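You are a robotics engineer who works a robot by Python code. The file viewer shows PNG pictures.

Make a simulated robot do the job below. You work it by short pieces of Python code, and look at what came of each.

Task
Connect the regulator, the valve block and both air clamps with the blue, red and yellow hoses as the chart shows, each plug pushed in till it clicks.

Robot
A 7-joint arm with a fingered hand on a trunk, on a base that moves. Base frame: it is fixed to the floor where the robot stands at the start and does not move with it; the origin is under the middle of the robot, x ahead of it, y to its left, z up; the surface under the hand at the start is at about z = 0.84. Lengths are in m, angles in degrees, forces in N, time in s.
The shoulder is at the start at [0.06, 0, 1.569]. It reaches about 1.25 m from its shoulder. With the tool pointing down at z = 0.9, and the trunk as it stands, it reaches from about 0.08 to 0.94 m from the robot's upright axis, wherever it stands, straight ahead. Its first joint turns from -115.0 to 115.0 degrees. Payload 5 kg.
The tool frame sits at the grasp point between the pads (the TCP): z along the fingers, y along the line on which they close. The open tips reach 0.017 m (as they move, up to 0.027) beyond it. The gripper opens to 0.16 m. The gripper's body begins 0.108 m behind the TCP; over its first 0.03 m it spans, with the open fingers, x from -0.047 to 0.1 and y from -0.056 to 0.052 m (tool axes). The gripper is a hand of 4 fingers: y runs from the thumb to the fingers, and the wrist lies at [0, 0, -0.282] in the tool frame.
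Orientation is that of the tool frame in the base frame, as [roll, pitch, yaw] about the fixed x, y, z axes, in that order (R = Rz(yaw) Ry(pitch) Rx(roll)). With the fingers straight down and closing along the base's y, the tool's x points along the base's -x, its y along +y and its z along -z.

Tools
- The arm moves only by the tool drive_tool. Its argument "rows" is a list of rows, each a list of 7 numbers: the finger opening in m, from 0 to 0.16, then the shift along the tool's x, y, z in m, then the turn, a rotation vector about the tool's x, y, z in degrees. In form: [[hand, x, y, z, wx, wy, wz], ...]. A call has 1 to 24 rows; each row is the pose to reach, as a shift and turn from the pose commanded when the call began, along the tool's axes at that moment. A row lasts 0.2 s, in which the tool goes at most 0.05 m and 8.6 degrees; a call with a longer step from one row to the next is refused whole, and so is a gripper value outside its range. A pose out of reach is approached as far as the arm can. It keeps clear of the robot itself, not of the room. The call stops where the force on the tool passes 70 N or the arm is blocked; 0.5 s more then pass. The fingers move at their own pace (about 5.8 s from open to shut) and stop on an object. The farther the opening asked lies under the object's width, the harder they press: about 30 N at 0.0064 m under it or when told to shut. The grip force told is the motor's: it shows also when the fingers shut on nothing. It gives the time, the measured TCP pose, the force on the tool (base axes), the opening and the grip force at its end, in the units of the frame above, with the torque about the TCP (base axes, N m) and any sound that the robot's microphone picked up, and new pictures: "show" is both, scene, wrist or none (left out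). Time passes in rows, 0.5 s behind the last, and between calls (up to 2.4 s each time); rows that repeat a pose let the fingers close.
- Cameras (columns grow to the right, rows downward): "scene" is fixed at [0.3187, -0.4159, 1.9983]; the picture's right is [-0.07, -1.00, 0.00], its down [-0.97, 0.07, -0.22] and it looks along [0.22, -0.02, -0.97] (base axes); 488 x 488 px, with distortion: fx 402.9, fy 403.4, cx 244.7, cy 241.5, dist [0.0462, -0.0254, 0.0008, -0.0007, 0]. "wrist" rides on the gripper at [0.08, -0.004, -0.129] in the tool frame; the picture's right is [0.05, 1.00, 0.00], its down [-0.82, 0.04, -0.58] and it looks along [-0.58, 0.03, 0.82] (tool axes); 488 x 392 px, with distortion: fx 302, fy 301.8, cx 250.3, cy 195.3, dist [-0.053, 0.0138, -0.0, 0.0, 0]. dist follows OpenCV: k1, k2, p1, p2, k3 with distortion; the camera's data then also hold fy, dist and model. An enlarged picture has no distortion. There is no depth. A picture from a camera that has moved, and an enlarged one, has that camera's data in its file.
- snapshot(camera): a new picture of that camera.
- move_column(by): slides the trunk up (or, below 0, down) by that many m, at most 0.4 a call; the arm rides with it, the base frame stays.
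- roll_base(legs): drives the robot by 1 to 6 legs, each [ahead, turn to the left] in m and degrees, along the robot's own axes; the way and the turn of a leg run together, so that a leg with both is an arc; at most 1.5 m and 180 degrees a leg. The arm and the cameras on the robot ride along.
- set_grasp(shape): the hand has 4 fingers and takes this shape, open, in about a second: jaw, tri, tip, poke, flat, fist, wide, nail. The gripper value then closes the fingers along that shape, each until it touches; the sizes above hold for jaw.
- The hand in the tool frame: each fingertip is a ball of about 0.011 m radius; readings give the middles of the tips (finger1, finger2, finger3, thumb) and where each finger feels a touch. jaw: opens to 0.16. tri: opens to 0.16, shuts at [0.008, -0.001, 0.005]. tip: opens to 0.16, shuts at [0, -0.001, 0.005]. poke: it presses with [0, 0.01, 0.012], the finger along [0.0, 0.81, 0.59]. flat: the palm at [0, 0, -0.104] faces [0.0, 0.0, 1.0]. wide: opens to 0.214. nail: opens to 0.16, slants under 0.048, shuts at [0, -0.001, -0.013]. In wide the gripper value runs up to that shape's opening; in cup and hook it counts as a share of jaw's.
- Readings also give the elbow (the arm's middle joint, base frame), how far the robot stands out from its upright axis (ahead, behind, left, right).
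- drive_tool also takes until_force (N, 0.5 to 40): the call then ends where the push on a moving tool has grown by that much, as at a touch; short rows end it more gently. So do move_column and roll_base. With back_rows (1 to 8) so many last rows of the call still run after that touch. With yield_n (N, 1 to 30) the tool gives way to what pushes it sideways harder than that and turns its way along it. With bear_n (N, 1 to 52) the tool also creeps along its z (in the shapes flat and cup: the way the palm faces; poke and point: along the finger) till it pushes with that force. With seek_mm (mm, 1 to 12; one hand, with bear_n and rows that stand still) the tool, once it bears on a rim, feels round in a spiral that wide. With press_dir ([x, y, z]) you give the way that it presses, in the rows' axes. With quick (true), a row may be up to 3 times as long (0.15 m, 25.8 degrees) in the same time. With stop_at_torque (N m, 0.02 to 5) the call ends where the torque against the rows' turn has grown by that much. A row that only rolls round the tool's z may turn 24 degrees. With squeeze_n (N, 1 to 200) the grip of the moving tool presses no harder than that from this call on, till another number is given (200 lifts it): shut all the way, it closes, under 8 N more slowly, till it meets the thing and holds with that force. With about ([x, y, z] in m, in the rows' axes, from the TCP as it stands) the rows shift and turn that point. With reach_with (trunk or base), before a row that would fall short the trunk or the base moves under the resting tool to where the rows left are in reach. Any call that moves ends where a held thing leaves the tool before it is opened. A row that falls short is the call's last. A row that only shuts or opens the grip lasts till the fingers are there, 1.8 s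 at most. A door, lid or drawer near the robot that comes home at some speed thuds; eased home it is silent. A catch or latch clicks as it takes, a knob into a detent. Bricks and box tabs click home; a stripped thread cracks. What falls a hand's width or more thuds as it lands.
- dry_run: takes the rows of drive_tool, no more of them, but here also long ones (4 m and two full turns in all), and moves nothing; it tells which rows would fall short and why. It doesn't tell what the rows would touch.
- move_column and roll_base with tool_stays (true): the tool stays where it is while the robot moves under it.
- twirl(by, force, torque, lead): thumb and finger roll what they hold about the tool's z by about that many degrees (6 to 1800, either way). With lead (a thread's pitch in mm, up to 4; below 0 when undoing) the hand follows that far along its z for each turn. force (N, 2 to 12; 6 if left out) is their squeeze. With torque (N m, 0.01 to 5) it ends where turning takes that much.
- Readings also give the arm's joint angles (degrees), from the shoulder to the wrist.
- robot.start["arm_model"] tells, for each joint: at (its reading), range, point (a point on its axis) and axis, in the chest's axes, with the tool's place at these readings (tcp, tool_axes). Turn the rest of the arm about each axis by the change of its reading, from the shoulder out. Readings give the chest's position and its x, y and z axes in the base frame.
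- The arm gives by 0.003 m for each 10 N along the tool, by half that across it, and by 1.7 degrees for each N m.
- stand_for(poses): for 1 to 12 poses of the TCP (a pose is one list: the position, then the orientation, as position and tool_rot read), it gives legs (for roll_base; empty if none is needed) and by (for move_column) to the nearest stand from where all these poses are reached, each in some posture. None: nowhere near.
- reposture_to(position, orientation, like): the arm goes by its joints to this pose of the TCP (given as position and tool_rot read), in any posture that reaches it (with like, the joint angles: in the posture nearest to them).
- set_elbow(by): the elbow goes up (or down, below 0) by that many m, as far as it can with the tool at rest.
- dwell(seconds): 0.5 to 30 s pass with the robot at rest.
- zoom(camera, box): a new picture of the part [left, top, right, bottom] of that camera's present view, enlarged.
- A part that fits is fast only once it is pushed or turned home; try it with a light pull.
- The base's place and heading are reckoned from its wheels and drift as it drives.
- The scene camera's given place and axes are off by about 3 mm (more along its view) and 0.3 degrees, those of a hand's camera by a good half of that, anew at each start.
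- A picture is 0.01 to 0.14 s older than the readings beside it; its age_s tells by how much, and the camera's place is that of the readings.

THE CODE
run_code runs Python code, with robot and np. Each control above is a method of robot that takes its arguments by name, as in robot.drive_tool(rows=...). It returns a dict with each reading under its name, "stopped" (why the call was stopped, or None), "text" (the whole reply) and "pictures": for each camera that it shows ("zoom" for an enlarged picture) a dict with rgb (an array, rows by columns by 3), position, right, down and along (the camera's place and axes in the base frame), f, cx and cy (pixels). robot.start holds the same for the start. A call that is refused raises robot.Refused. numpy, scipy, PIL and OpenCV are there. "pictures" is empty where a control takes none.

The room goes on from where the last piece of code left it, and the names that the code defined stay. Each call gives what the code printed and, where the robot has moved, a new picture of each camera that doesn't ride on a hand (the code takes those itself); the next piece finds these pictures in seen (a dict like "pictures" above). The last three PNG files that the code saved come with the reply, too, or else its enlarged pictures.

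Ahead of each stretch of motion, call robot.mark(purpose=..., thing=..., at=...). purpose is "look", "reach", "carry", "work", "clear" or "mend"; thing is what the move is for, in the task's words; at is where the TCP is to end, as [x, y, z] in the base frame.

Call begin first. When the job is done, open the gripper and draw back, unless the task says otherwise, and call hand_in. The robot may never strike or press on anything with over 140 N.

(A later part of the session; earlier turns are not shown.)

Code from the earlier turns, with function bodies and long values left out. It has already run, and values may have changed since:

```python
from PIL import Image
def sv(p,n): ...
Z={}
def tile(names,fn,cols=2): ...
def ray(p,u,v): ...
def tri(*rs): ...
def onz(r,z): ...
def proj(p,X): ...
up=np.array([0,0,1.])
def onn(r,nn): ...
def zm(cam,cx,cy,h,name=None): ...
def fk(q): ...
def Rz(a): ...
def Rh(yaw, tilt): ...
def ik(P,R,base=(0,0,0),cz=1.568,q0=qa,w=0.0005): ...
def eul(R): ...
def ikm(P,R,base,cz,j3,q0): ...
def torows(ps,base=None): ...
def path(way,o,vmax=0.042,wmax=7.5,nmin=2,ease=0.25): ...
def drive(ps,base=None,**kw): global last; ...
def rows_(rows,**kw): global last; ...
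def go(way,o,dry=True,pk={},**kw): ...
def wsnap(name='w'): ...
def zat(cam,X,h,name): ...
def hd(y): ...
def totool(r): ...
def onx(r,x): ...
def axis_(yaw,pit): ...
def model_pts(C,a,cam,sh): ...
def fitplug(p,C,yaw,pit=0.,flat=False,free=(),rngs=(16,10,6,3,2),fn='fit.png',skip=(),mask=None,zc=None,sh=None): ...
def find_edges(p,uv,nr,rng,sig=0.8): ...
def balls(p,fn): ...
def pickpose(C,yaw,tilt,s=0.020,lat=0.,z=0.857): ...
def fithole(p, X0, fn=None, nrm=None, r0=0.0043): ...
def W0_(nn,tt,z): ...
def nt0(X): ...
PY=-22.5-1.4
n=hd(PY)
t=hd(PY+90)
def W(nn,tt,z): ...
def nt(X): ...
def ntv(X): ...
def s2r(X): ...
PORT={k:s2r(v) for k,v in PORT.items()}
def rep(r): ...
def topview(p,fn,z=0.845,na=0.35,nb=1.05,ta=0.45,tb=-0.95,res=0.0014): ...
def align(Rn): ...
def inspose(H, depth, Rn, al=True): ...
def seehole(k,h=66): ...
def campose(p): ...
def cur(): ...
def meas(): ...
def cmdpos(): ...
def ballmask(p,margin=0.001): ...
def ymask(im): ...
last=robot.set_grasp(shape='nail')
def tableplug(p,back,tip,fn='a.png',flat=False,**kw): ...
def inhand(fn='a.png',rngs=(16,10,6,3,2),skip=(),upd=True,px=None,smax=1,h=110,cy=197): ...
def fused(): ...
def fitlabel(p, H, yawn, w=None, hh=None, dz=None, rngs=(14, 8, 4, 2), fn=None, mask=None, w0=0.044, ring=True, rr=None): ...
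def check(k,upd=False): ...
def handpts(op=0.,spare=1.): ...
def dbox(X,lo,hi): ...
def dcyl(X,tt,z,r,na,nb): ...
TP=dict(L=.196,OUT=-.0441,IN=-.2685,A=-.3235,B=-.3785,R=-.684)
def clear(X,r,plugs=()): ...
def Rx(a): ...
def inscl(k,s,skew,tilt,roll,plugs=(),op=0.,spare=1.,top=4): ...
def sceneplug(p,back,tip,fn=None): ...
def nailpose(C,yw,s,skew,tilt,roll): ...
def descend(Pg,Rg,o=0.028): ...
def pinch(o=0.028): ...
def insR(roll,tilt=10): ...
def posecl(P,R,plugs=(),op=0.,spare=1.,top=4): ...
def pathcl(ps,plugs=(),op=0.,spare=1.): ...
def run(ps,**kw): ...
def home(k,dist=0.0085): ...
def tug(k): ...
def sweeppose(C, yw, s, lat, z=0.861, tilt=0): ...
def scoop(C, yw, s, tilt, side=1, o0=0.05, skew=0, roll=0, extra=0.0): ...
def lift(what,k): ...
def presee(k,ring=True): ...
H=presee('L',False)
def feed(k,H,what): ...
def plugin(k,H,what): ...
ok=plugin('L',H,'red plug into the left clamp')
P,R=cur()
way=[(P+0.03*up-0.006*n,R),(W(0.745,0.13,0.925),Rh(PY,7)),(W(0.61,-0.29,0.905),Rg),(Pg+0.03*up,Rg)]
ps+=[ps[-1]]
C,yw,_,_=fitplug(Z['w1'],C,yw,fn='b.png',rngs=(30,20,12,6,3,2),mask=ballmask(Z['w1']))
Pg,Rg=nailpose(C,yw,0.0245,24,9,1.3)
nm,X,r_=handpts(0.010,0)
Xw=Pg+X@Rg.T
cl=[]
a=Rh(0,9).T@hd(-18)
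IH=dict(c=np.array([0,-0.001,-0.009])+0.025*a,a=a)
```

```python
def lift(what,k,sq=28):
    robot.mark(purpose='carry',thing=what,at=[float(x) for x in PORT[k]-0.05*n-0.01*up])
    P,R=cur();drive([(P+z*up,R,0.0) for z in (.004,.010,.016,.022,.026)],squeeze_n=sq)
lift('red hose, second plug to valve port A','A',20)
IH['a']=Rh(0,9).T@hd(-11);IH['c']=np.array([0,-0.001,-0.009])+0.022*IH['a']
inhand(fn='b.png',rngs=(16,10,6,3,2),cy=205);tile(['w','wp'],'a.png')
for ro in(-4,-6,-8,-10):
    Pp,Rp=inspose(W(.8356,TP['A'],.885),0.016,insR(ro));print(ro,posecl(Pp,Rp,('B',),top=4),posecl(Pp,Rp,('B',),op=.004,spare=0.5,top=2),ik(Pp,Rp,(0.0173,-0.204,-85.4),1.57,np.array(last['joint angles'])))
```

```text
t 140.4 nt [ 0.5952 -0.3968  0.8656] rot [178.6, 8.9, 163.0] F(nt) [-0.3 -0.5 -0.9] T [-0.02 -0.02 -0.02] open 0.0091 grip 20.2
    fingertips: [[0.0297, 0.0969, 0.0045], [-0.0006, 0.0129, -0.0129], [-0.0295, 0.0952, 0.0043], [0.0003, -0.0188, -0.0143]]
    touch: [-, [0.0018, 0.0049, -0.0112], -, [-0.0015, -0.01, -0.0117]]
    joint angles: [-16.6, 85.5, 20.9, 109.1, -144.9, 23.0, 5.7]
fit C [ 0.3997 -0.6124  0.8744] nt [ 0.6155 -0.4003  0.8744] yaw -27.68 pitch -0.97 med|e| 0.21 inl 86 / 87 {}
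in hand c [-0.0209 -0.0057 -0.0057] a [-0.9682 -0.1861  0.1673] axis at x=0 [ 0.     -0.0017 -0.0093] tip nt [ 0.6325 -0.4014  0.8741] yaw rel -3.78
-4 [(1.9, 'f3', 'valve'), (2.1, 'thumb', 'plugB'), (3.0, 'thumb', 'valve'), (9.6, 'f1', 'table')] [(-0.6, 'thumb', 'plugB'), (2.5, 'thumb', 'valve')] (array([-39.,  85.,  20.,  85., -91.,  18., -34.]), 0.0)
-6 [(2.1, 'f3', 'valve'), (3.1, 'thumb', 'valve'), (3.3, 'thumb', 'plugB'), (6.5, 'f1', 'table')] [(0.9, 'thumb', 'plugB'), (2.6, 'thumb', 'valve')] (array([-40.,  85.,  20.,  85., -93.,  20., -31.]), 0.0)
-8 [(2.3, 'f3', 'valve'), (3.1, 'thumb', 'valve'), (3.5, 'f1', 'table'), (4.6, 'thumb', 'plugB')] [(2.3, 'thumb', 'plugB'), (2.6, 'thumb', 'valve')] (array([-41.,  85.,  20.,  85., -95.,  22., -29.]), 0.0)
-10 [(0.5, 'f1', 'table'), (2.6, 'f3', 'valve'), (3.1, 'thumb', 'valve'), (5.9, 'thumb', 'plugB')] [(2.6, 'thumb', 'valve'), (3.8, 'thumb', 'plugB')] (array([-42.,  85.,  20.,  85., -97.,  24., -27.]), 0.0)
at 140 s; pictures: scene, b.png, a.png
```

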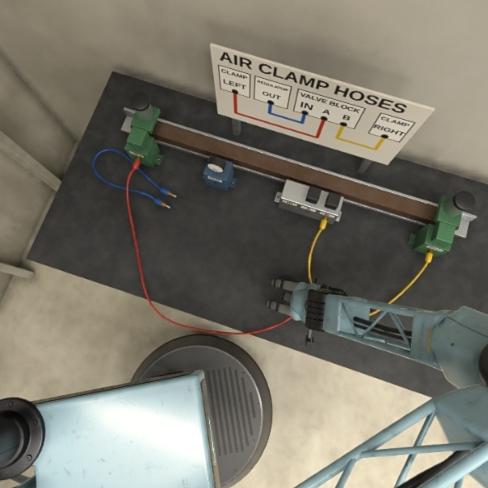

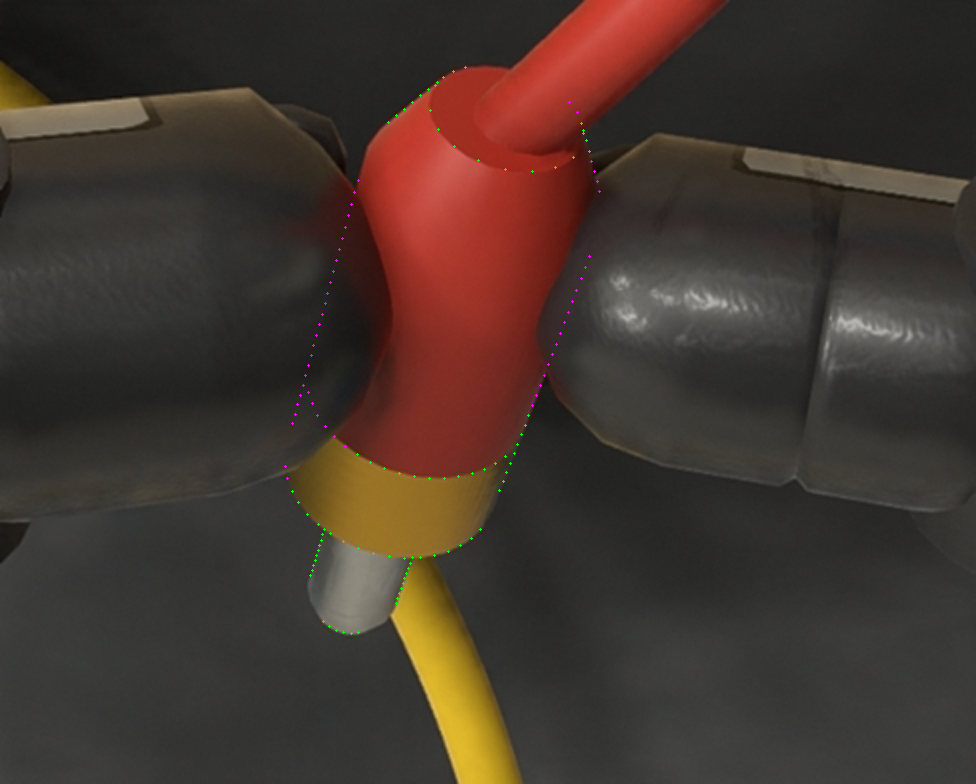

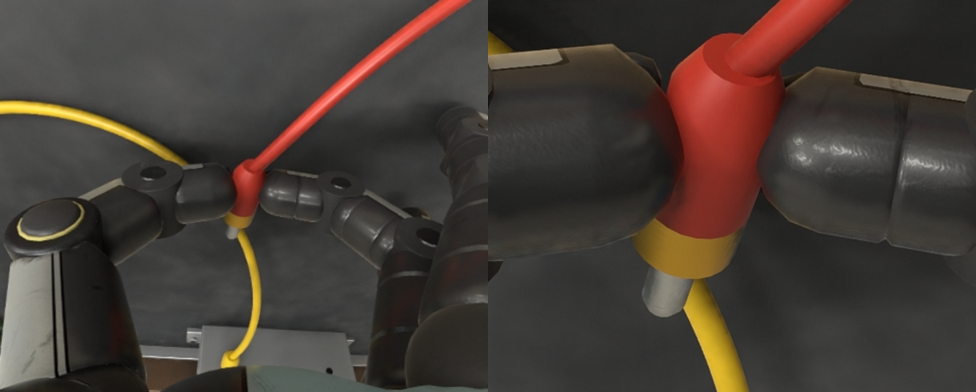

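```python
PORT['A']=W(.8362,-.3243,.8858)
Pp,Rp=inspose(PORT['A'],-0.007,insR(-7))
way=[(W(0.65,-0.355,0.898),insR(-2)),(Pp-0.03*n+0.008*up,Rp),(Pp-0.008*n,Rp),(Pp,Rp)]
ps=path(way,0.0,vmax=0.024,ease=0.3);ps+=[ps[-1]];print(len(ps),pathcl(ps,('B',)))
run(ps)
H=presee('A',False)
```

```text
15 (4.5, 'thumb', 'plugB', 13)
t 143.7 nt [ 0.7923 -0.3231  0.8774] rot [-173.4, 8.4, 168.2] F(nt) [-0.7  0.4 -0.6] T [ 0.02  0.01 -0.02] open 0.009 grip 19.8
    fingertips: [[0.0295, 0.0948, 0.0048], [-0.0006, 0.0129, -0.0129], [-0.0295, 0.0952, 0.0043], [0.0003, -0.0188, -0.0143]]
    touch: [-, [0.0014, 0.0049, -0.0116], -, [-0.0008, -0.0098, -0.0125]]
    joint angles: [-55.9, 81.4, -0.5, 88.9, -95.2, 3.4, -12.2]
fit C [ 0.6113 -0.6224  0.8864] nt [ 0.813  -0.3238  0.8864] yaw -23.45 pitch 0.17 med|e| 0.18 inl 77 / 82 {}
in hand c [-0.0213 -0.0057 -0.0053] a [-0.9696 -0.1813  0.1642] axis at x=0 [ 0.     -0.0017 -0.0089] tip nt [ 0.83   -0.3236  0.8864] yaw rel 0.45
label fit: hole nt [ 0.8364 -0.325   0.8857] yaw -23.82 w,h,dz,r [42.0001 17.0496 26.      4.1   ] med 0.10 68 / 68
tip - hole [-0.0063  0.0014  0.0007]
cam [ 0.7923 -0.3231  0.8774] meas [ 0.7922 -0.323   0.8774] cmd [ 0.7916 -0.3227  0.8768]
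at 144 s; pictures: scene, b.png, c.png, a.png
```

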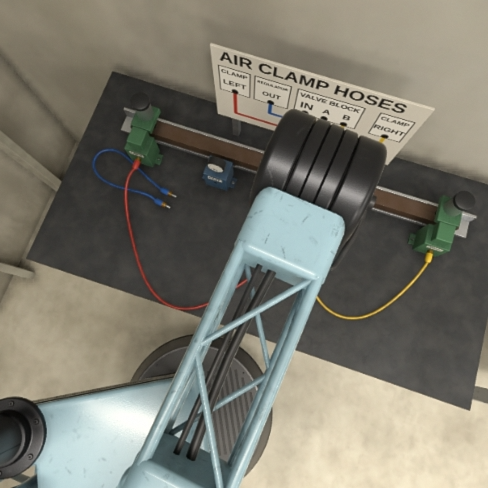

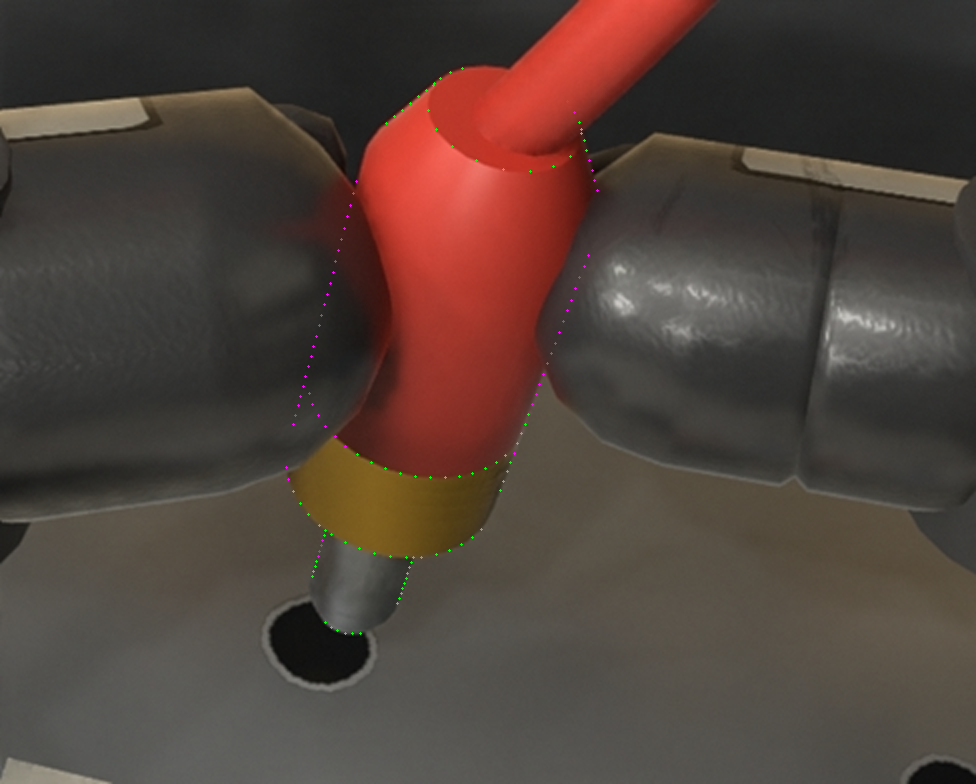

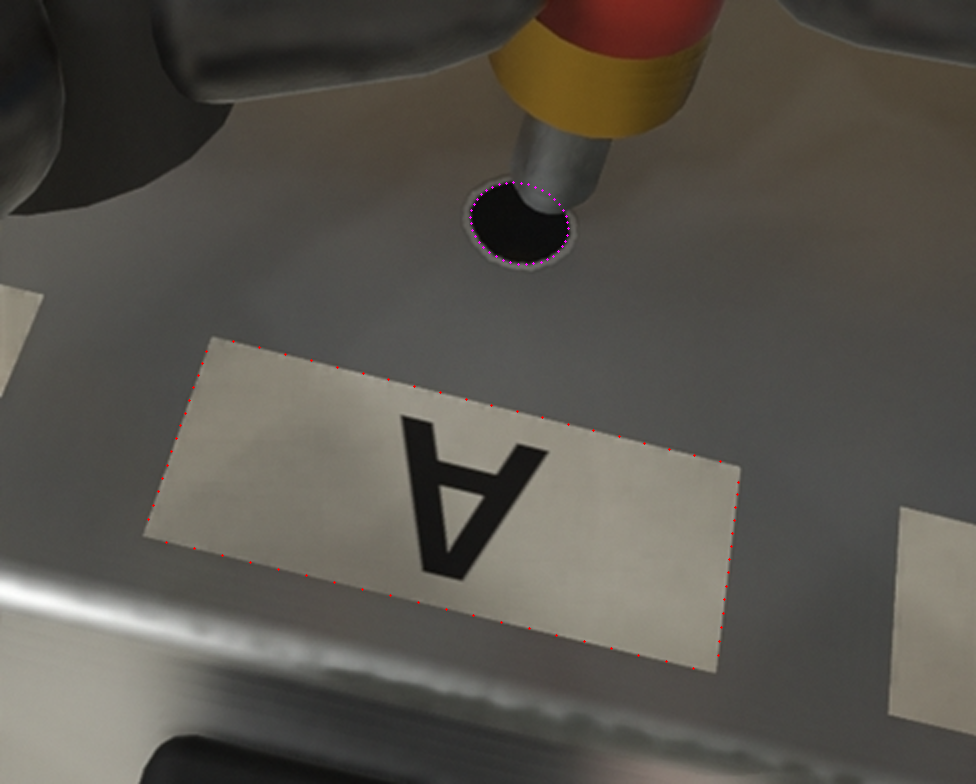

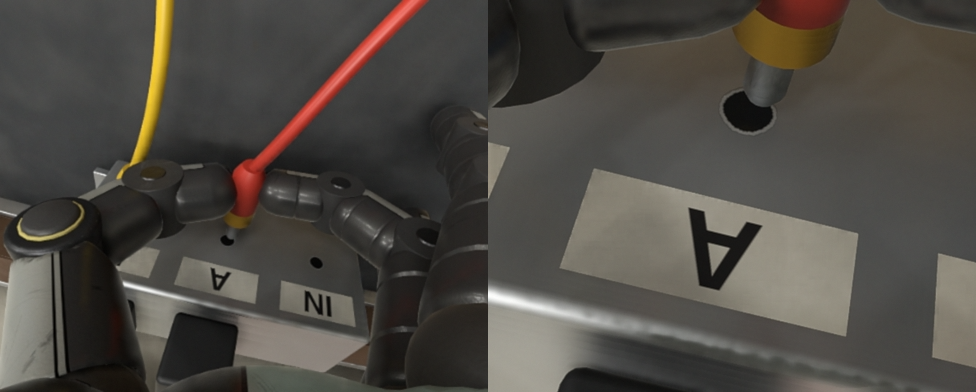

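```python
H,C,a=feed('A',H,'red plug into valve port A')
```

```text
t 145.9 nt [ 0.8086 -0.3231  0.876 ] rot [-173.4, 8.3, 168.2] F(nt) [-5.5 -0.4  0.5] T [ 0.03 -0.05 -0.04] open 0.009 grip 20.2
    fingertips: [[0.0295, 0.0948, 0.0048], [-0.0006, 0.0129, -0.0129], [-0.0295, 0.0952, 0.0043], [0.0003, -0.0188, -0.0143]]
    touch: [-, [0.0021, 0.0061, -0.0122], -, [-0.0007, -0.0098, -0.0117]]
    joint angles: [-67.1, 83.9, -14.8, 85.8, -98.4, -9.1, 2.8]
label fit: hole nt [ 0.8359 -0.3237  0.8848] yaw -23.91 w,h,dz,r [42.0001 17.0497 26.      4.1   ] med 0.10 67 / 67
fit C [ 0.6256 -0.6288  0.8852] nt [ 0.8286 -0.3238  0.8852] yaw -23.52 pitch -0.48 med|e| 0.15 inl 55 / 61 {}
in hand c [-0.0206 -0.0056 -0.0057] a [-0.9677 -0.1825  0.1741] axis at x=0 [ 0.     -0.0017 -0.0094] tip nt [ 0.8456 -0.3237  0.8851] yaw rel 0.38
gap collar-face 0.0073 axis offset at face [-0.     -0.      0.0003]
at 146 s; pictures: scene, b.png, a.png
```

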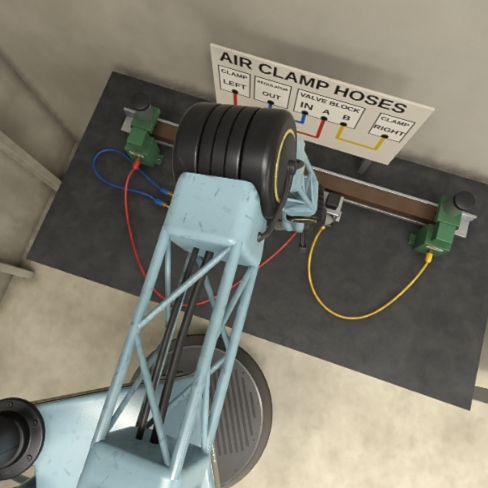

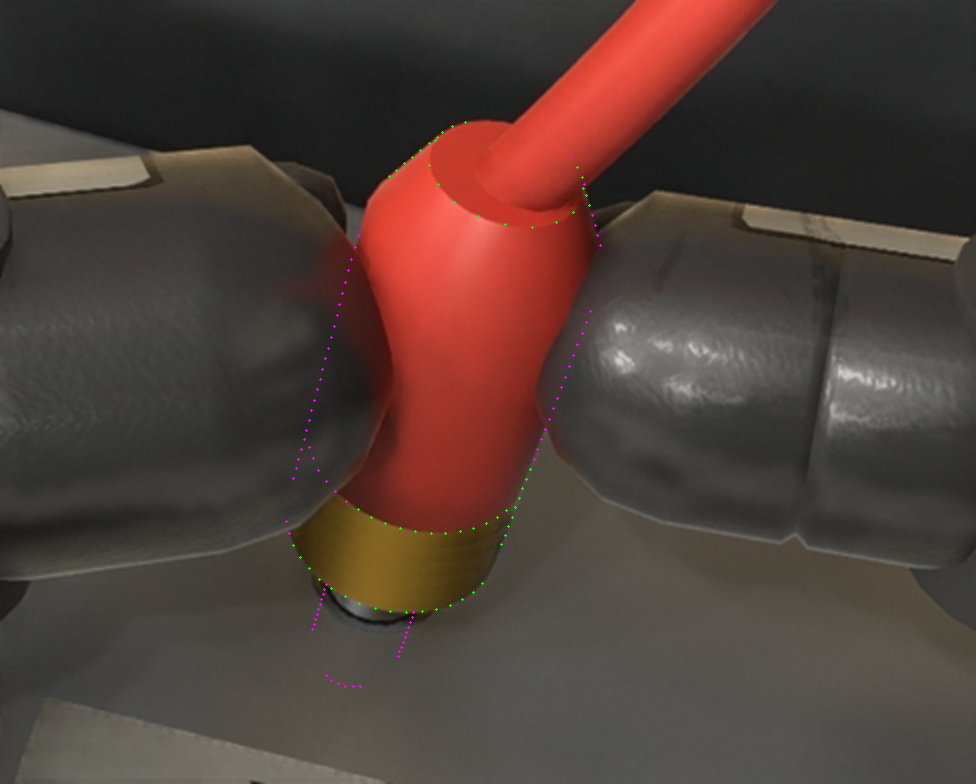

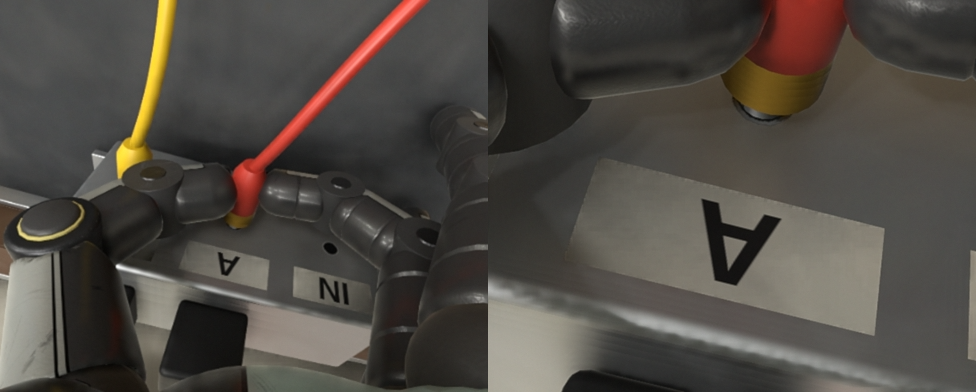

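```python
sn,gap=home('A',0.0088)
if sn and gap<0.002: print(tug('A'))
```

```text
t 147.5 nt [ 0.8161 -0.3244  0.8753] rot [-173.2, 8.3, 167.9] F(nt) [-10.4  -1.5   0.6] T [ 0.02 -0.11 -0.07] open 0.009 grip 19.9
    fingertips: [[0.0295, 0.0948, 0.0048], [-0.0006, 0.0129, -0.0129], [-0.0295, 0.0952, 0.0043], [0.0003, -0.0188, -0.0143]]
    touch: [-, [0.0011, 0.0063, -0.0114], -, [-0.0015, -0.0094, -0.0117]]
    joint angles: [-68.7, 84.6, -17.1, 84.5, -99.9, -11.2, 6.5]
    heard: snap
label fit: hole nt [ 0.8365 -0.3248  0.8843] yaw -23.84 w,h,dz,r [42.   17.05 26.    4.1 ] med 0.10 68 / 68
fit C [ 0.6314 -0.6326  0.8845] nt [ 0.8356 -0.3249  0.8845] yaw -23.22 pitch -0.37 med|e| 0.18 inl 58 / 61 {}
in hand c [-0.0201 -0.0052 -0.0058] a [-0.9697 -0.1757  0.1698] axis at x=0 [ 0.     -0.0016 -0.0093] tip nt [ 0.8526 -0.3247  0.8844] yaw rel 0.68
gap collar-face 0.0010 axis offset at face [-0.     -0.0001  0.0002]
t 148.5 nt [ 0.8151 -0.3235  0.8761] rot [-173.1, 8.4, 168.2] F(nt) [ 7.2  1.1 -0.2] T [ 0.03  0.07 -0.04] open 0.0084 grip 19.7
    fingertips: [[0.0295, 0.0948, 0.0048], [-0.0006, 0.0129, -0.0129], [-0.0295, 0.0952, 0.0043], [0.0003, -0.0188, -0.0143]]
    touch: [-, [0.0013, 0.0053, -0.0117], -, [-0.0004, -0.0111, -0.0126]]
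    joint angles: [-68.0, 84.2, -16.1, 85.0, -99.1, -10.2, 4.7]
label fit: hole nt [ 0.8365 -0.3238  0.8849] yaw -23.97 w,h,dz,r [42.0001 17.0499 26.      4.1   ] med 0.10 68 / 68
fit C [ 0.6316 -0.6317  0.8852] nt [ 0.8353 -0.3239  0.8852] yaw -22.74 pitch -0.14 med|e| 0.15 inl 57 / 61 {}
in hand c [-0.0209 -0.0054 -0.0056] a [-0.971  -0.1707  0.1672] axis at x=0 [ 0.     -0.0017 -0.0092] tip nt [ 0.8523 -0.3236  0.8852] yaw rel 1.16
gap collar-face 0.0012 axis offset at face [ 0.     -0.0001  0.0003]
0.0012023064413302076
at 149 s; pictures: scene, b.png, a.png
```

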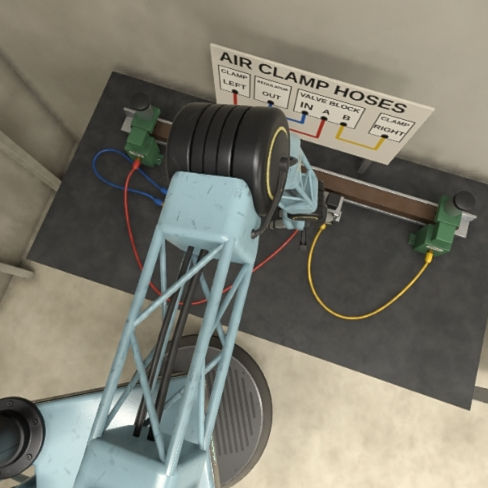

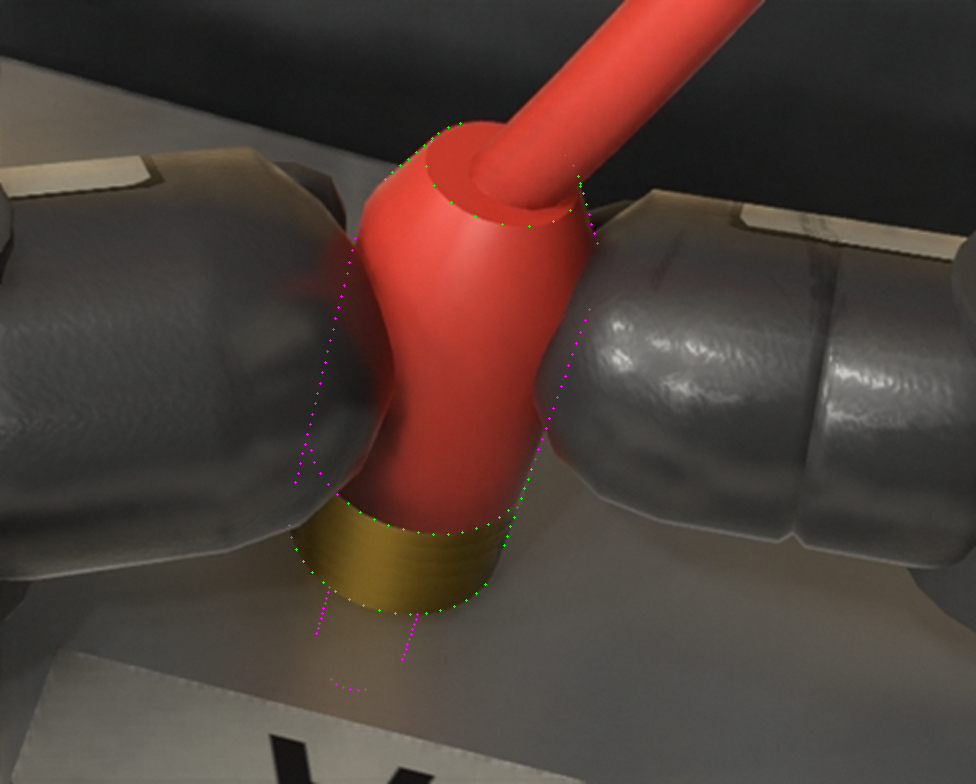

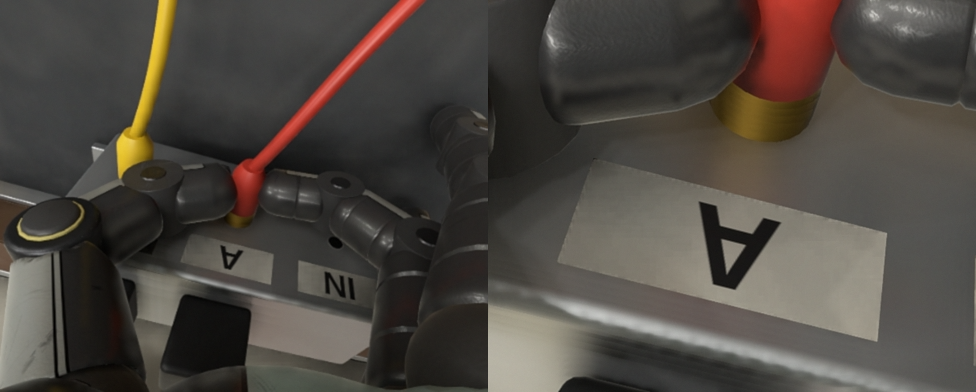

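```python
Cb1,yb1=sceneplug(Z['sb'],(203,156),(356,229));Cb2,yb2=sceneplug(Z['sb'],(140,259),(296,334))
Cb1-=0.001*t+0.001*n;Cb2-=0.001*t+0.001*n
FT=np.array([0,0.0248+0.0004,-0.0121])
def fscoop(C,yw,s,tilt,push,roll,h):   # finger ball 18.5 mm beside the plug, its middle h over the bench
    R=Rz(yw)@Rx(roll)@Rh(0,tilt);X=C-s*hd(yw)+hd(yw+90)*(0.0185-push)+up*(h-0.008);return X-R@FT,R
Ph,Rhv=fscoop(Cb2,yb2,0.020,3,0,10,0.045)
P,R=cur()
robot.mark(purpose='clear',thing='red plug in valve port A',at=[float(x) for x in P+0.03*up])
rows_([[0.019,0,0,0,0,0,0]])
P,R=cur()
way=[(P+0.03*up-0.005*n,R),(W(0.745,-0.27,0.935),Rh(PY-8,7)),(W(0.70,-0.03,0.925),Rz(PY-70)@Rx(7)@Rh(0,4)),(Ph,Rhv)]
ps=path(way,0.029,vmax=0.04,ease=0.2);ps=[(p,r,0.019 if i<3 else o) for i,(p,r,o) in enumerate(ps)];ps+=[ps[-1]];print(len(ps),pathcl(ps[3:],('L','B','A'),op=0.008,spare=0))
print(robot.dry_run(rows=torows(ps[-24:]))['text'])
zm('wrist',230,200,150,'w1');tile(['w','w1'],'a.png')
```

```text
fit C [ 0.7412 -0.225   0.848 ] nt [0.7708 0.0922 0.848 ] yaw -121.21 pitch 0.00 med|e| 0.10 inl 127 / 131 {}
scene plug nt [0.7709 0.0757 0.848 ] yaw rel -98.70610602636748
fit C [ 0.7088 -0.2054  0.848 ] nt [0.7332 0.0971 0.848 ] yaw -121.16 pitch 0.00 med|e| 0.11 inl 124 / 129 {}
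scene plug nt [0.7334 0.0815 0.848 ] yaw rel -98.66009619026518
t 150.8 nt [ 0.8146 -0.3249  0.8774] rot [-173.1, 8.3, 168.2] F(nt) [0.2 1.2 1.2] T [ 0.01 -0.04 -0.01] open 0.0193 grip 0.1
    mean F(nt) [0.67 0.3  0.44]
    fingertips: [[0.0305, 0.1076, -0.002], [0.0006, 0.019, -0.0118], [-0.0302, 0.1081, -0.002], [0.0002, -0.0241, -0.0146]]
    touch: [-, -, -, [0.0027, -0.0532, -0.0079]]
    joint angles: [-68.4, 84.3, -16.6, 85.0, -99.4, -10.7, 5.4]
21 (11.5, 'f3', 'gauge', 10)
every row is in reach
fingertips at the last pose, as now bent (base frame): [[0.81, -0.231, 0.889], [0.719, -0.207, 0.884], [0.778, -0.281, 0.892], [0.683, -0.184, 0.879]]
at 151 s; pictures: scene, a.png
```

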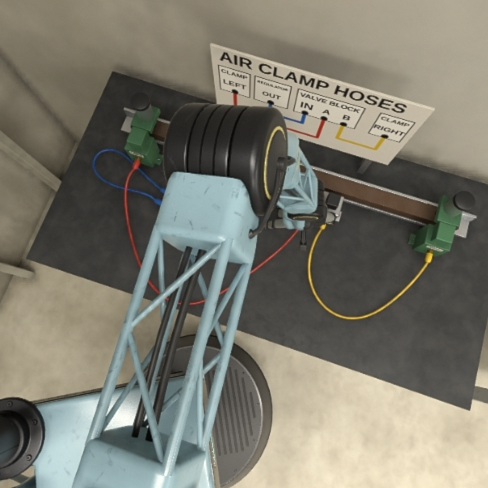

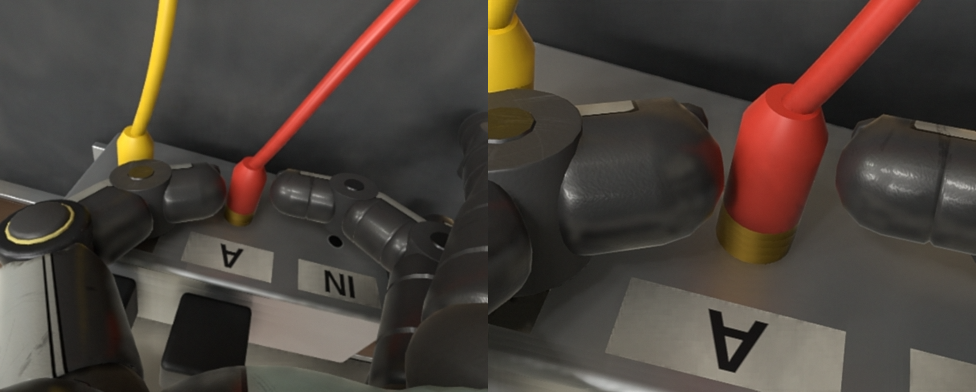

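```python
way=[(P+0.03*up-0.005*n,R),(W(0.735,-0.27,0.935),Rh(PY-8,7)),(W(0.675,-0.03,0.925),Rz(PY-68)@Rx(7)@Rh(0,4)),(W(0.70,0.075,0.90),Rz(PY-94)@Rx(9)@Rh(0,3)),(Ph,Rhv)]
ps=path(way,0.029,vmax=0.04,ease=0.2);ps=[(p,r,0.019 if i<3 else o) for i,(p,r,o) in enumerate(ps)];ps+=[ps[-1]];print(len(ps),pathcl(ps[3:],('L','B','A'),op=0.008,spare=0))
robot.mark(purpose='reach',thing='blue hose, first plug',at=[float(x) for x in Ph-0.03*up])
run(ps)
cur();zat('wrist',(Cb1+Cb2)/2+0.01*t,125,'w1');bm=ballmask(Z['w1'])
Cb2,yb2,_,_=fitplug(Z['w1'],Cb2,yb2,fn='b.png',rngs=(25,12,6,3,2),mask=bm)
Cb1,yb1,_,_=fitplug(Z['w1'],Cb1,yb1,fn='c.png',rngs=(25,12,6,3,2),mask=bm,flat=True,zc=Cb2[2]);tile(['w','w1'],'a.png')
```

```text
22 (27.2, 'thumb', 'table', 17)
t 156.1 nt [0.7292 0.1    0.8705] rot [169.9, 2.8, 57.1] F(nt) [0.1 0.  0.4] T [ 0.05 -0.01 -0.01] open 0.0288 grip 0.1
    fingertips: [[0.0298, 0.1221, -0.0128], [0.0004, 0.0253, -0.0119], [-0.0297, 0.1225, -0.012], [0.0003, -0.027, -0.0141]]
    joint angles: [-99.7, 84.0, -7.5, 81.9, -10.7, 9.4, 56.9]
fit C [ 0.702  -0.221   0.8492] nt [0.7334 0.08   0.8492] yaw -122.55 pitch 0.17 med|e| 0.17 inl 133 / 135 {}
fit C [ 0.7341 -0.2414  0.8492] nt [0.7709 0.0744 0.8492] yaw -122.48 pitch -0.00 med|e| 0.10 inl 71 / 72 {}
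at 156 s; pictures: scene, b.png, c.png, a.png
```

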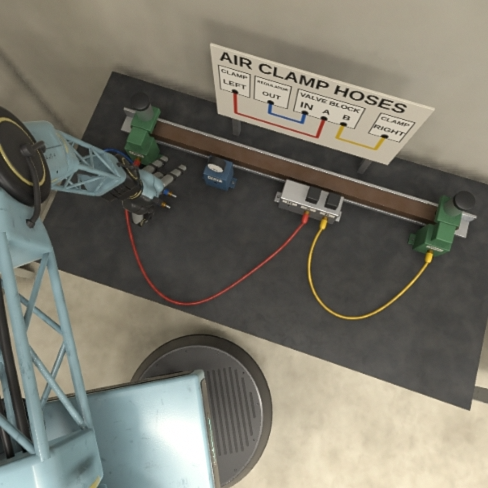

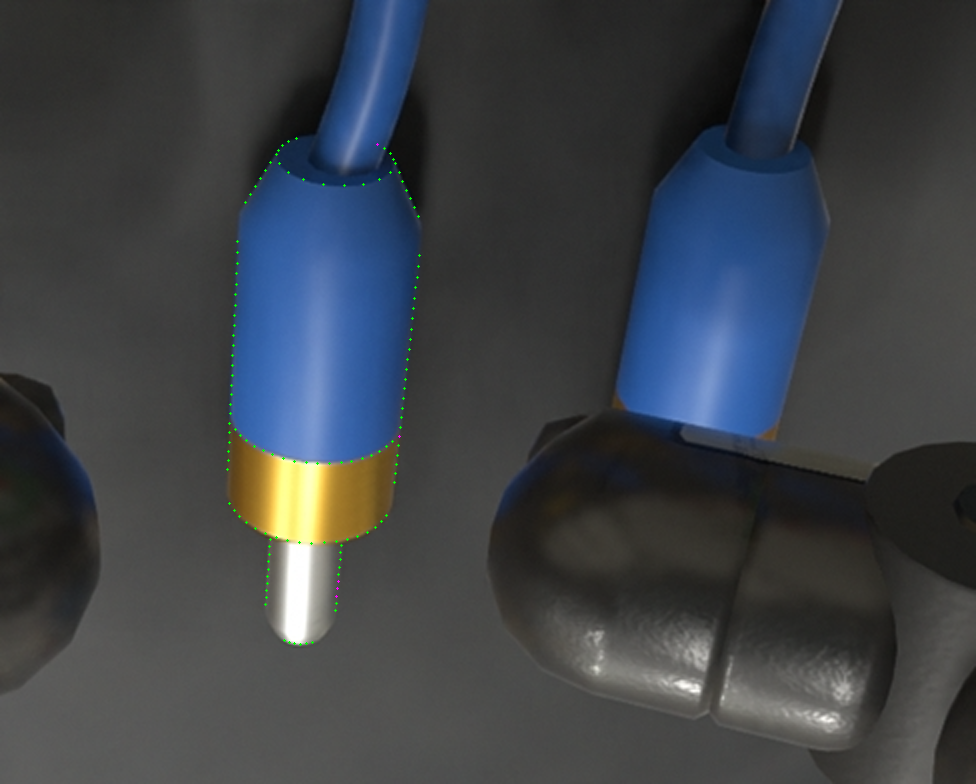

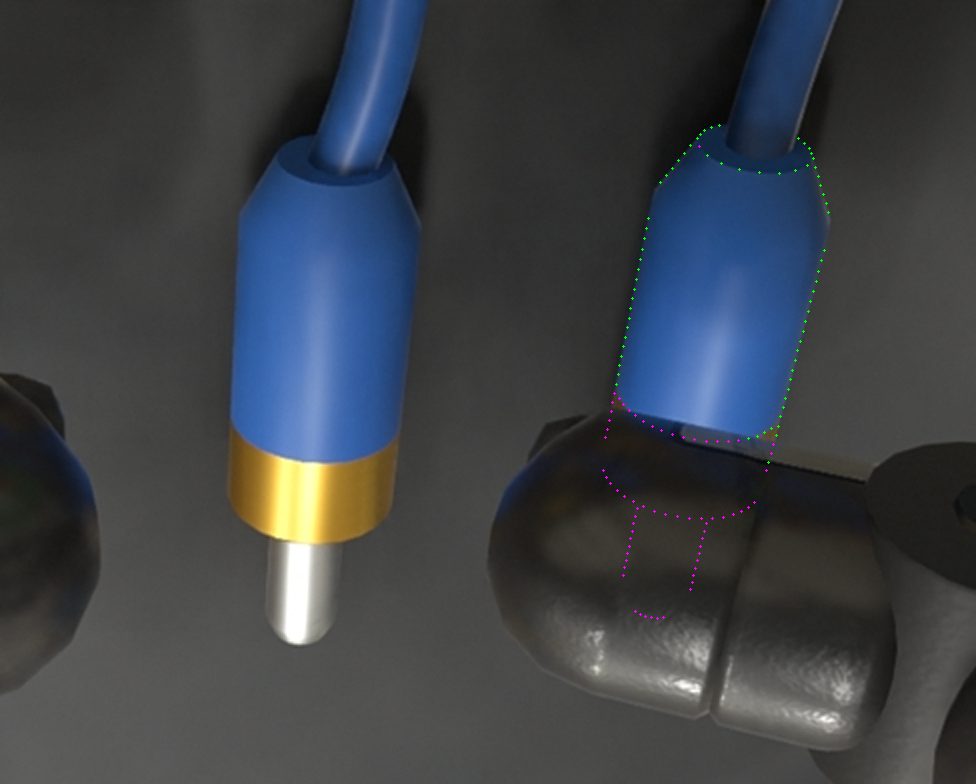

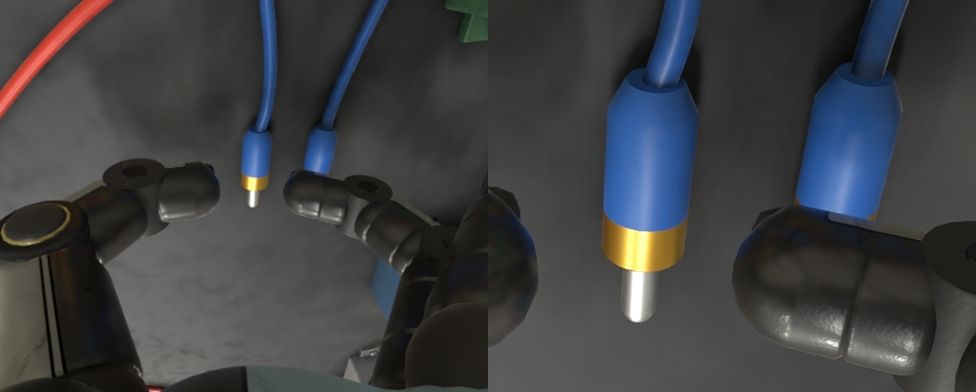

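```python
nm,X,r_=handpts(0.0112,0);X[nm=='f2',2]+=0.0013
def nbcl(P,R):
    Xw=P+X@R.T-Cb1;a=hd(yb1);s=np.clip(Xw@a,-0.03,0);return (np.linalg.norm(Xw-s[:,None]*a,axis=1)-r_-0.008).min()
seq=[]
for p_ in(0,0.005,0.010,0.015,0.019,0.023,0.026,0.029):
    for h in np.arange(0.0118,0.03,0.0002):
        ro=min(10,max(0,np.degrees((h-0.0118)/0.052)*0.9))
        if nbcl(*fscoop(Cb2,yb2,0.019,3,p_,ro,h))>0.0008: break
    seq.append((p_,ro,h));print(p_,round(ro,1),round(h,4))
drive([(*fscoop(Cb2,yb2,0.019,3,0,10,h),0.029) for h in(0.037,0.029)])
drive([(*fscoop(Cb2,yb2,0.019,3,*q),0.029) for q in [(0,10,0.025)]+seq],until_force=4)
zm('wrist',270,190,130,'w1');tile(['w','w1'],'a.png')
Cn,yn,_,_=fitplug(Z['w1'],Cb2-0.029*hd(yb2+90),yb2-4,fn='b.png',rngs=(30,20,12,6,3,2),mask=ballmask(Z['w1']));P,R=cur();print(R.T@(Cn-0.022*hd(yn)-P))
```

```text
0 10 0.0222
0.005 8.9 0.0208
0.01 7.9 0.0198
0.015 6.5 0.0184
0.019 4.6 0.0164
0.023 1.6 0.0134
0.026 0 0.0118
0.029 0 0.0118
t 157.0 nt [0.7323 0.0985 0.8532] rot [169.9, 3.0, 56.7] F(nt) [-1.1  0.6  0. ] T [ 0.   -0.01  0.01] open 0.0288 grip 0.1
    fingertips: [[0.0298, 0.1221, -0.0128], [0.0004, 0.0253, -0.0119], [-0.0297, 0.1225, -0.012], [0.0003, -0.027, -0.0141]]
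    joint angles: [-99.5, 86.1, -7.6, 79.6, -10.4, 9.7, 57.1]
t 159.3 nt [0.7013 0.1039 0.8408] rot [179.4, 3.1, 57.6] F(nt) [ 0.8 -0.1 -0.6] T [ 0.01 -0.05 -0.03] open 0.0288 grip 0.1
    fingertips: [[0.0307, 0.1215, -0.0131], [0.0004, 0.0253, -0.0119], [-0.0297, 0.1225, -0.012], [0.0003, -0.027, -0.0141]]
    joint angles: [-92.4, 87.1, 0.9, 76.5, -11.6, 18.3, 50.6]
fit C [ 0.6783 -0.2037  0.8477] nt [0.7046 0.0862 0.8477] yaw -129.33 pitch 0.09 med|e| 0.12 inl 119 / 120 {}
[ 0.0045  0.0085 -0.0072]
at 159 s; pictures: scene, a.png, b.png
```

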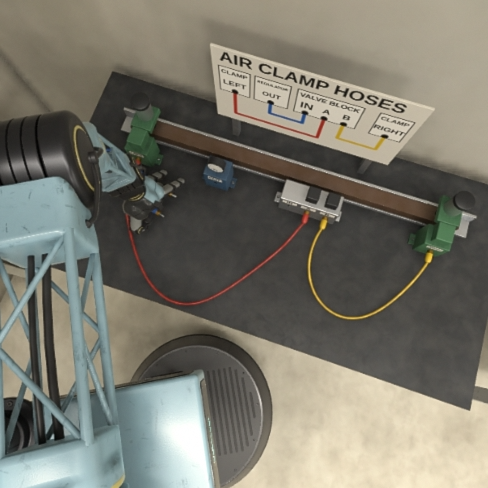

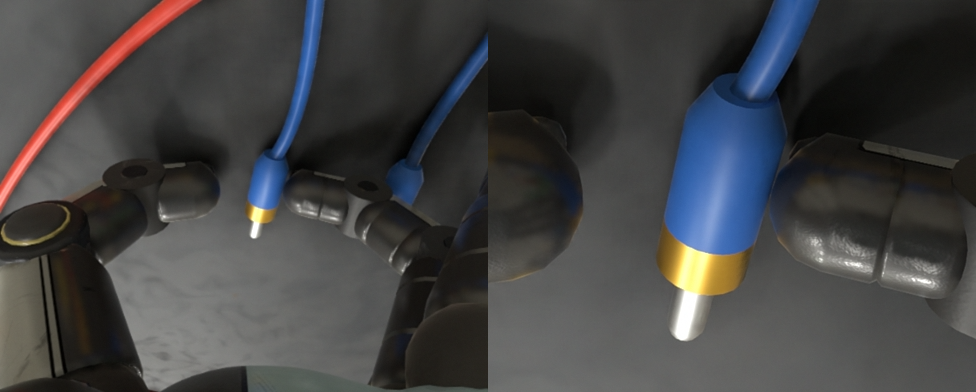

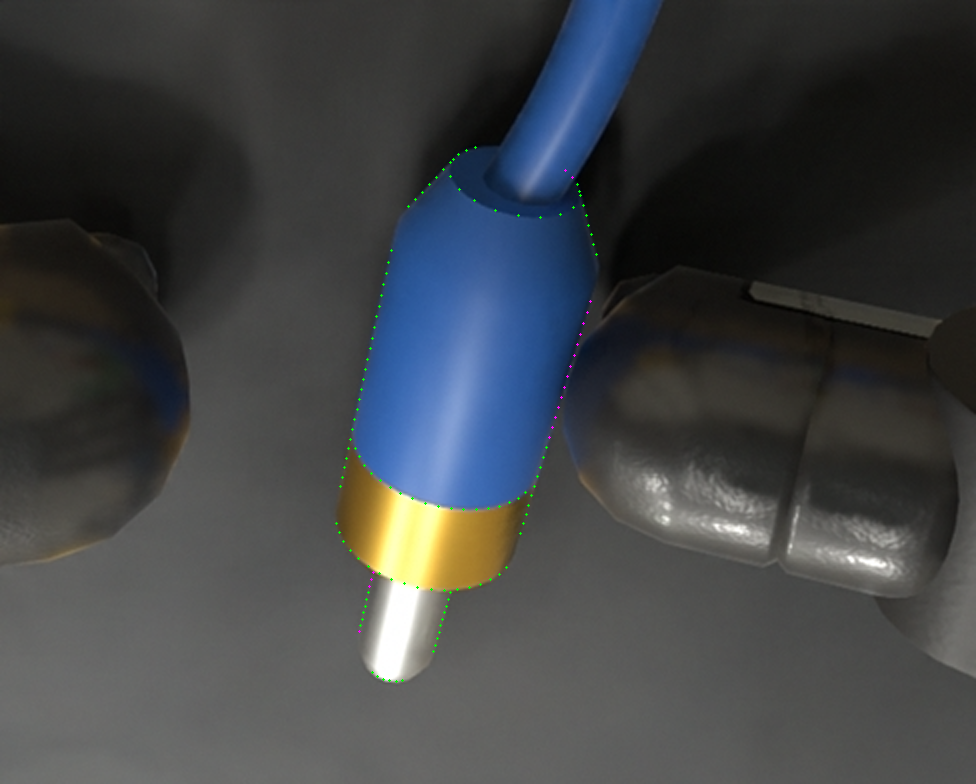

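```python
rows_([[0.027,0.003,0,0.0008,0,0,3],[0.024,0.005,0.002,0.0014,0,0,5]])
pinch(0.024)
assert last['opening']>0.009 and last['grasp_force']>3
a=Rh(0,3).T@hd(-3);IH=dict(c=np.array([0,0,-0.009])+0.022*a,a=a)
inhand(fn='b.png',cy=205)
c=IH['c']-IH['a']*IH['c'][0]/IH['a'][0]
if c[2]<-0.008 and 0.019<-IH['c'][0]<0.027:
    lift('blue hose, first plug to valve port IN','IN',26)
    inhand(fn='b.png',cy=205)
tile(['w','wp'],'a.png')
```

```text
t 160.2 nt [0.7047 0.1075 0.8394] rot [179.3, 3.1, 52.5] F(nt) [ 0.5 -1.1  3.4] T [-0.02 -0.18 -0.04] open 0.0203 grip 0.1
    fingertips: [[0.0299, 0.1202, -0.01], [0.0, 0.014, -0.0163], [-0.0306, 0.1159, -0.0082], [-0.0002, -0.02, -0.0164]]
    touch: [[0.0307, 0.1196, -0.0011], [0.0012, 0.0059, -0.0111], [-0.0303, 0.1151, 0.001], [-0.0005, -0.0099, -0.0125]]
    joint angles: [-93.0, 87.6, 0.4, 75.3, -9.3, 19.0, 54.0]
t 161.9 nt [0.7063 0.109  0.8399] rot [178.9, 3.0, 52.5] F(nt) [ 3.1 -0.1  4.1] T [-0.11 -0.56  0.02] open 0.0122 grip 5.2
    mean F(nt) [ 0.57 -0.28  2.36]
    fingertips: [[0.0299, 0.1182, -0.0088], [-0.0005, 0.0155, -0.0122], [-0.0296, 0.1132, -0.0056], [-0.0001, -0.0191, -0.014]]
    touch: [[0.0311, 0.1184, -0.0003], [0.0009, 0.0064, -0.0112], [-0.0294, 0.1129, 0.0033], [-0.0003, -0.0079, -0.0113]]
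    joint angles: [-93.3, 87.6, 0.1, 75.3, -9.3, 18.6, 54.2]
fit C [ 0.6746 -0.2005  0.8493] nt [0.7    0.0876 0.8493] yaw -130.58 pitch -0.59 med|e| 0.20 inl 93 / 98 {}
in hand c [-0.0228 -0.0009 -0.0083] a [-0.9967 -0.0526  0.0614] axis at x=0 [ 0.      0.0003 -0.0097] tip nt [0.6951 0.0713 0.8491] yaw rel -106.68
t 163.3 nt [0.7038 0.1087 0.863 ] rot [179.7, 3.1, 52.6] F(nt) [ 0.  -0.3 -1. ] T [ 0.03 -0.02  0.02] open 0.0089 grip 25.9
    fingertips: [[0.0303, 0.0966, 0.0034], [-0.0003, 0.0138, -0.0129], [-0.0295, 0.0954, 0.0041], [0.0006, -0.0176, -0.0151]]
    touch: [-, [-0.0005, 0.0072, -0.0106], -, [0.0004, -0.0073, -0.0103]]
    joint angles: [-92.9, 84.8, 0.5, 78.1, -9.1, 19.2, 53.7]
fit C [ 0.6723 -0.2007  0.8719] nt [0.6979 0.0866 0.8719] yaw -129.61 pitch -0.21 med|e| 0.21 inl 86 / 89 {}
in hand c [-0.0234 -0.0004 -0.0077] a [-0.9976 -0.0378  0.0577] axis at x=0 [ 0.      0.0004 -0.009 ] tip nt [0.6933 0.0702 0.8719] yaw rel -105.71
at 163 s; pictures: scene, b.png, a.png
```

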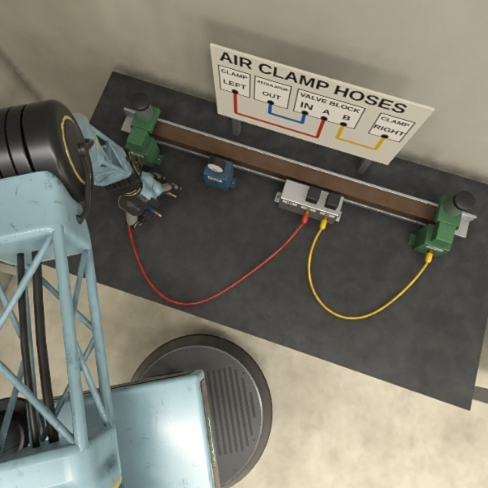

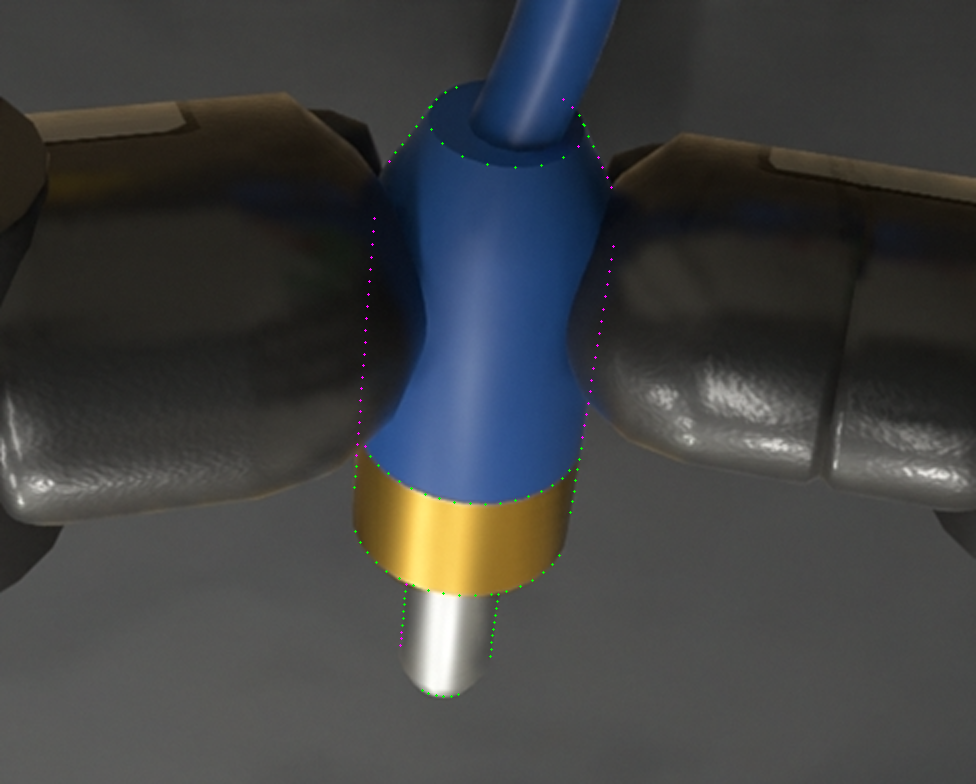

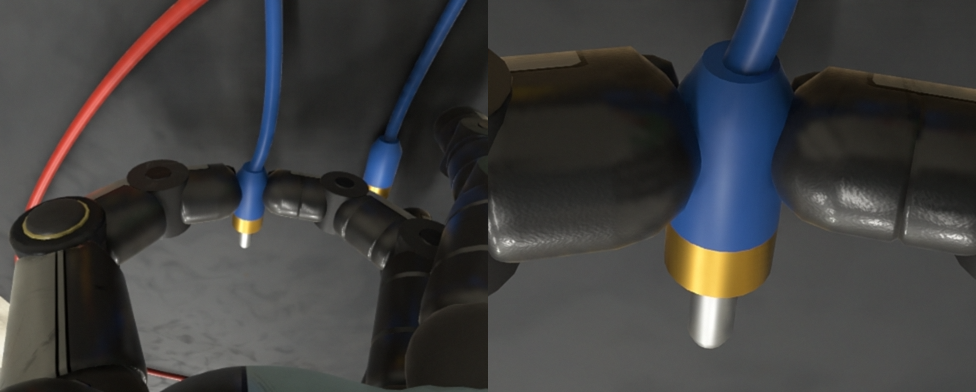

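```python
for ro in(-4,-6,-8,-10):
    Pp,Rp=inspose(W(.8356,TP['IN'],.885),0.016,insR(ro));print(ro,posecl(Pp,Rp,('A',),top=3),posecl(Pp,Rp,('A',),op=.007,spare=0.5,top=1))
way=[(W(0.685,0.05,0.895),Rh(PY-100,3)),(W(0.645,-0.13,0.915),Rh(PY-62,3)),(W(0.68,-0.255,0.92),Rh(PY-15,3))]
ps=path(way,0.0,vmax=0.032,ease=0.22);print(len(ps),pathcl(ps,('L','A','B')))
run(ps)
sc=robot.snapshot(camera='scene')['pictures']['scene'];topview(sc,'b.png');zm('scene',165,190,90,'s1');cur();tile(['s1','w'],'a.png')
```

```text
-4 [(0.8, 'thumb', 'plugA'), (8.9, 'thumb', 'valve'), (12.8, 'f1', 'table')] [(-3.1, 'thumb', 'plugA')]
-6 [(2.1, 'thumb', 'plugA'), (9.1, 'thumb', 'valve'), (9.6, 'f1', 'table')] [(-1.4, 'thumb', 'plugA')]
-8 [(3.5, 'thumb', 'plugA'), (6.4, 'f1', 'table'), (9.1, 'thumb', 'valve')] [(0.3, 'thumb', 'plugA')]
-10 [(3.3, 'f1', 'table'), (5.0, 'thumb', 'plugA'), (6.3, 'f3', 'table')] [(2.0, 'thumb', 'plugA')]
19 (9.2, 'f1', 'table', 0)
t 167.5 nt [ 0.6798 -0.2537  0.9197] rot [-180.0, 2.9, 140.9] F(nt) [ 0.3 -0.4 -0.7] T [ 0.02 -0.02  0.01] open 0.0088 grip 25.9
    fingertips: [[0.0303, 0.0953, 0.0037], [-0.0003, 0.0138, -0.0129], [-0.0294, 0.0949, 0.0052], [0.0006, -0.0176, -0.0151]]
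    touch: [-, [0.0001, 0.007, -0.0115], -, [0.0, -0.0082, -0.0117]]
    joint angles: [-67.8, 75.4, -8.8, 105.0, -68.4, -8.2, -2.2]
at 168 s; pictures: scene, b.png, a.png
```

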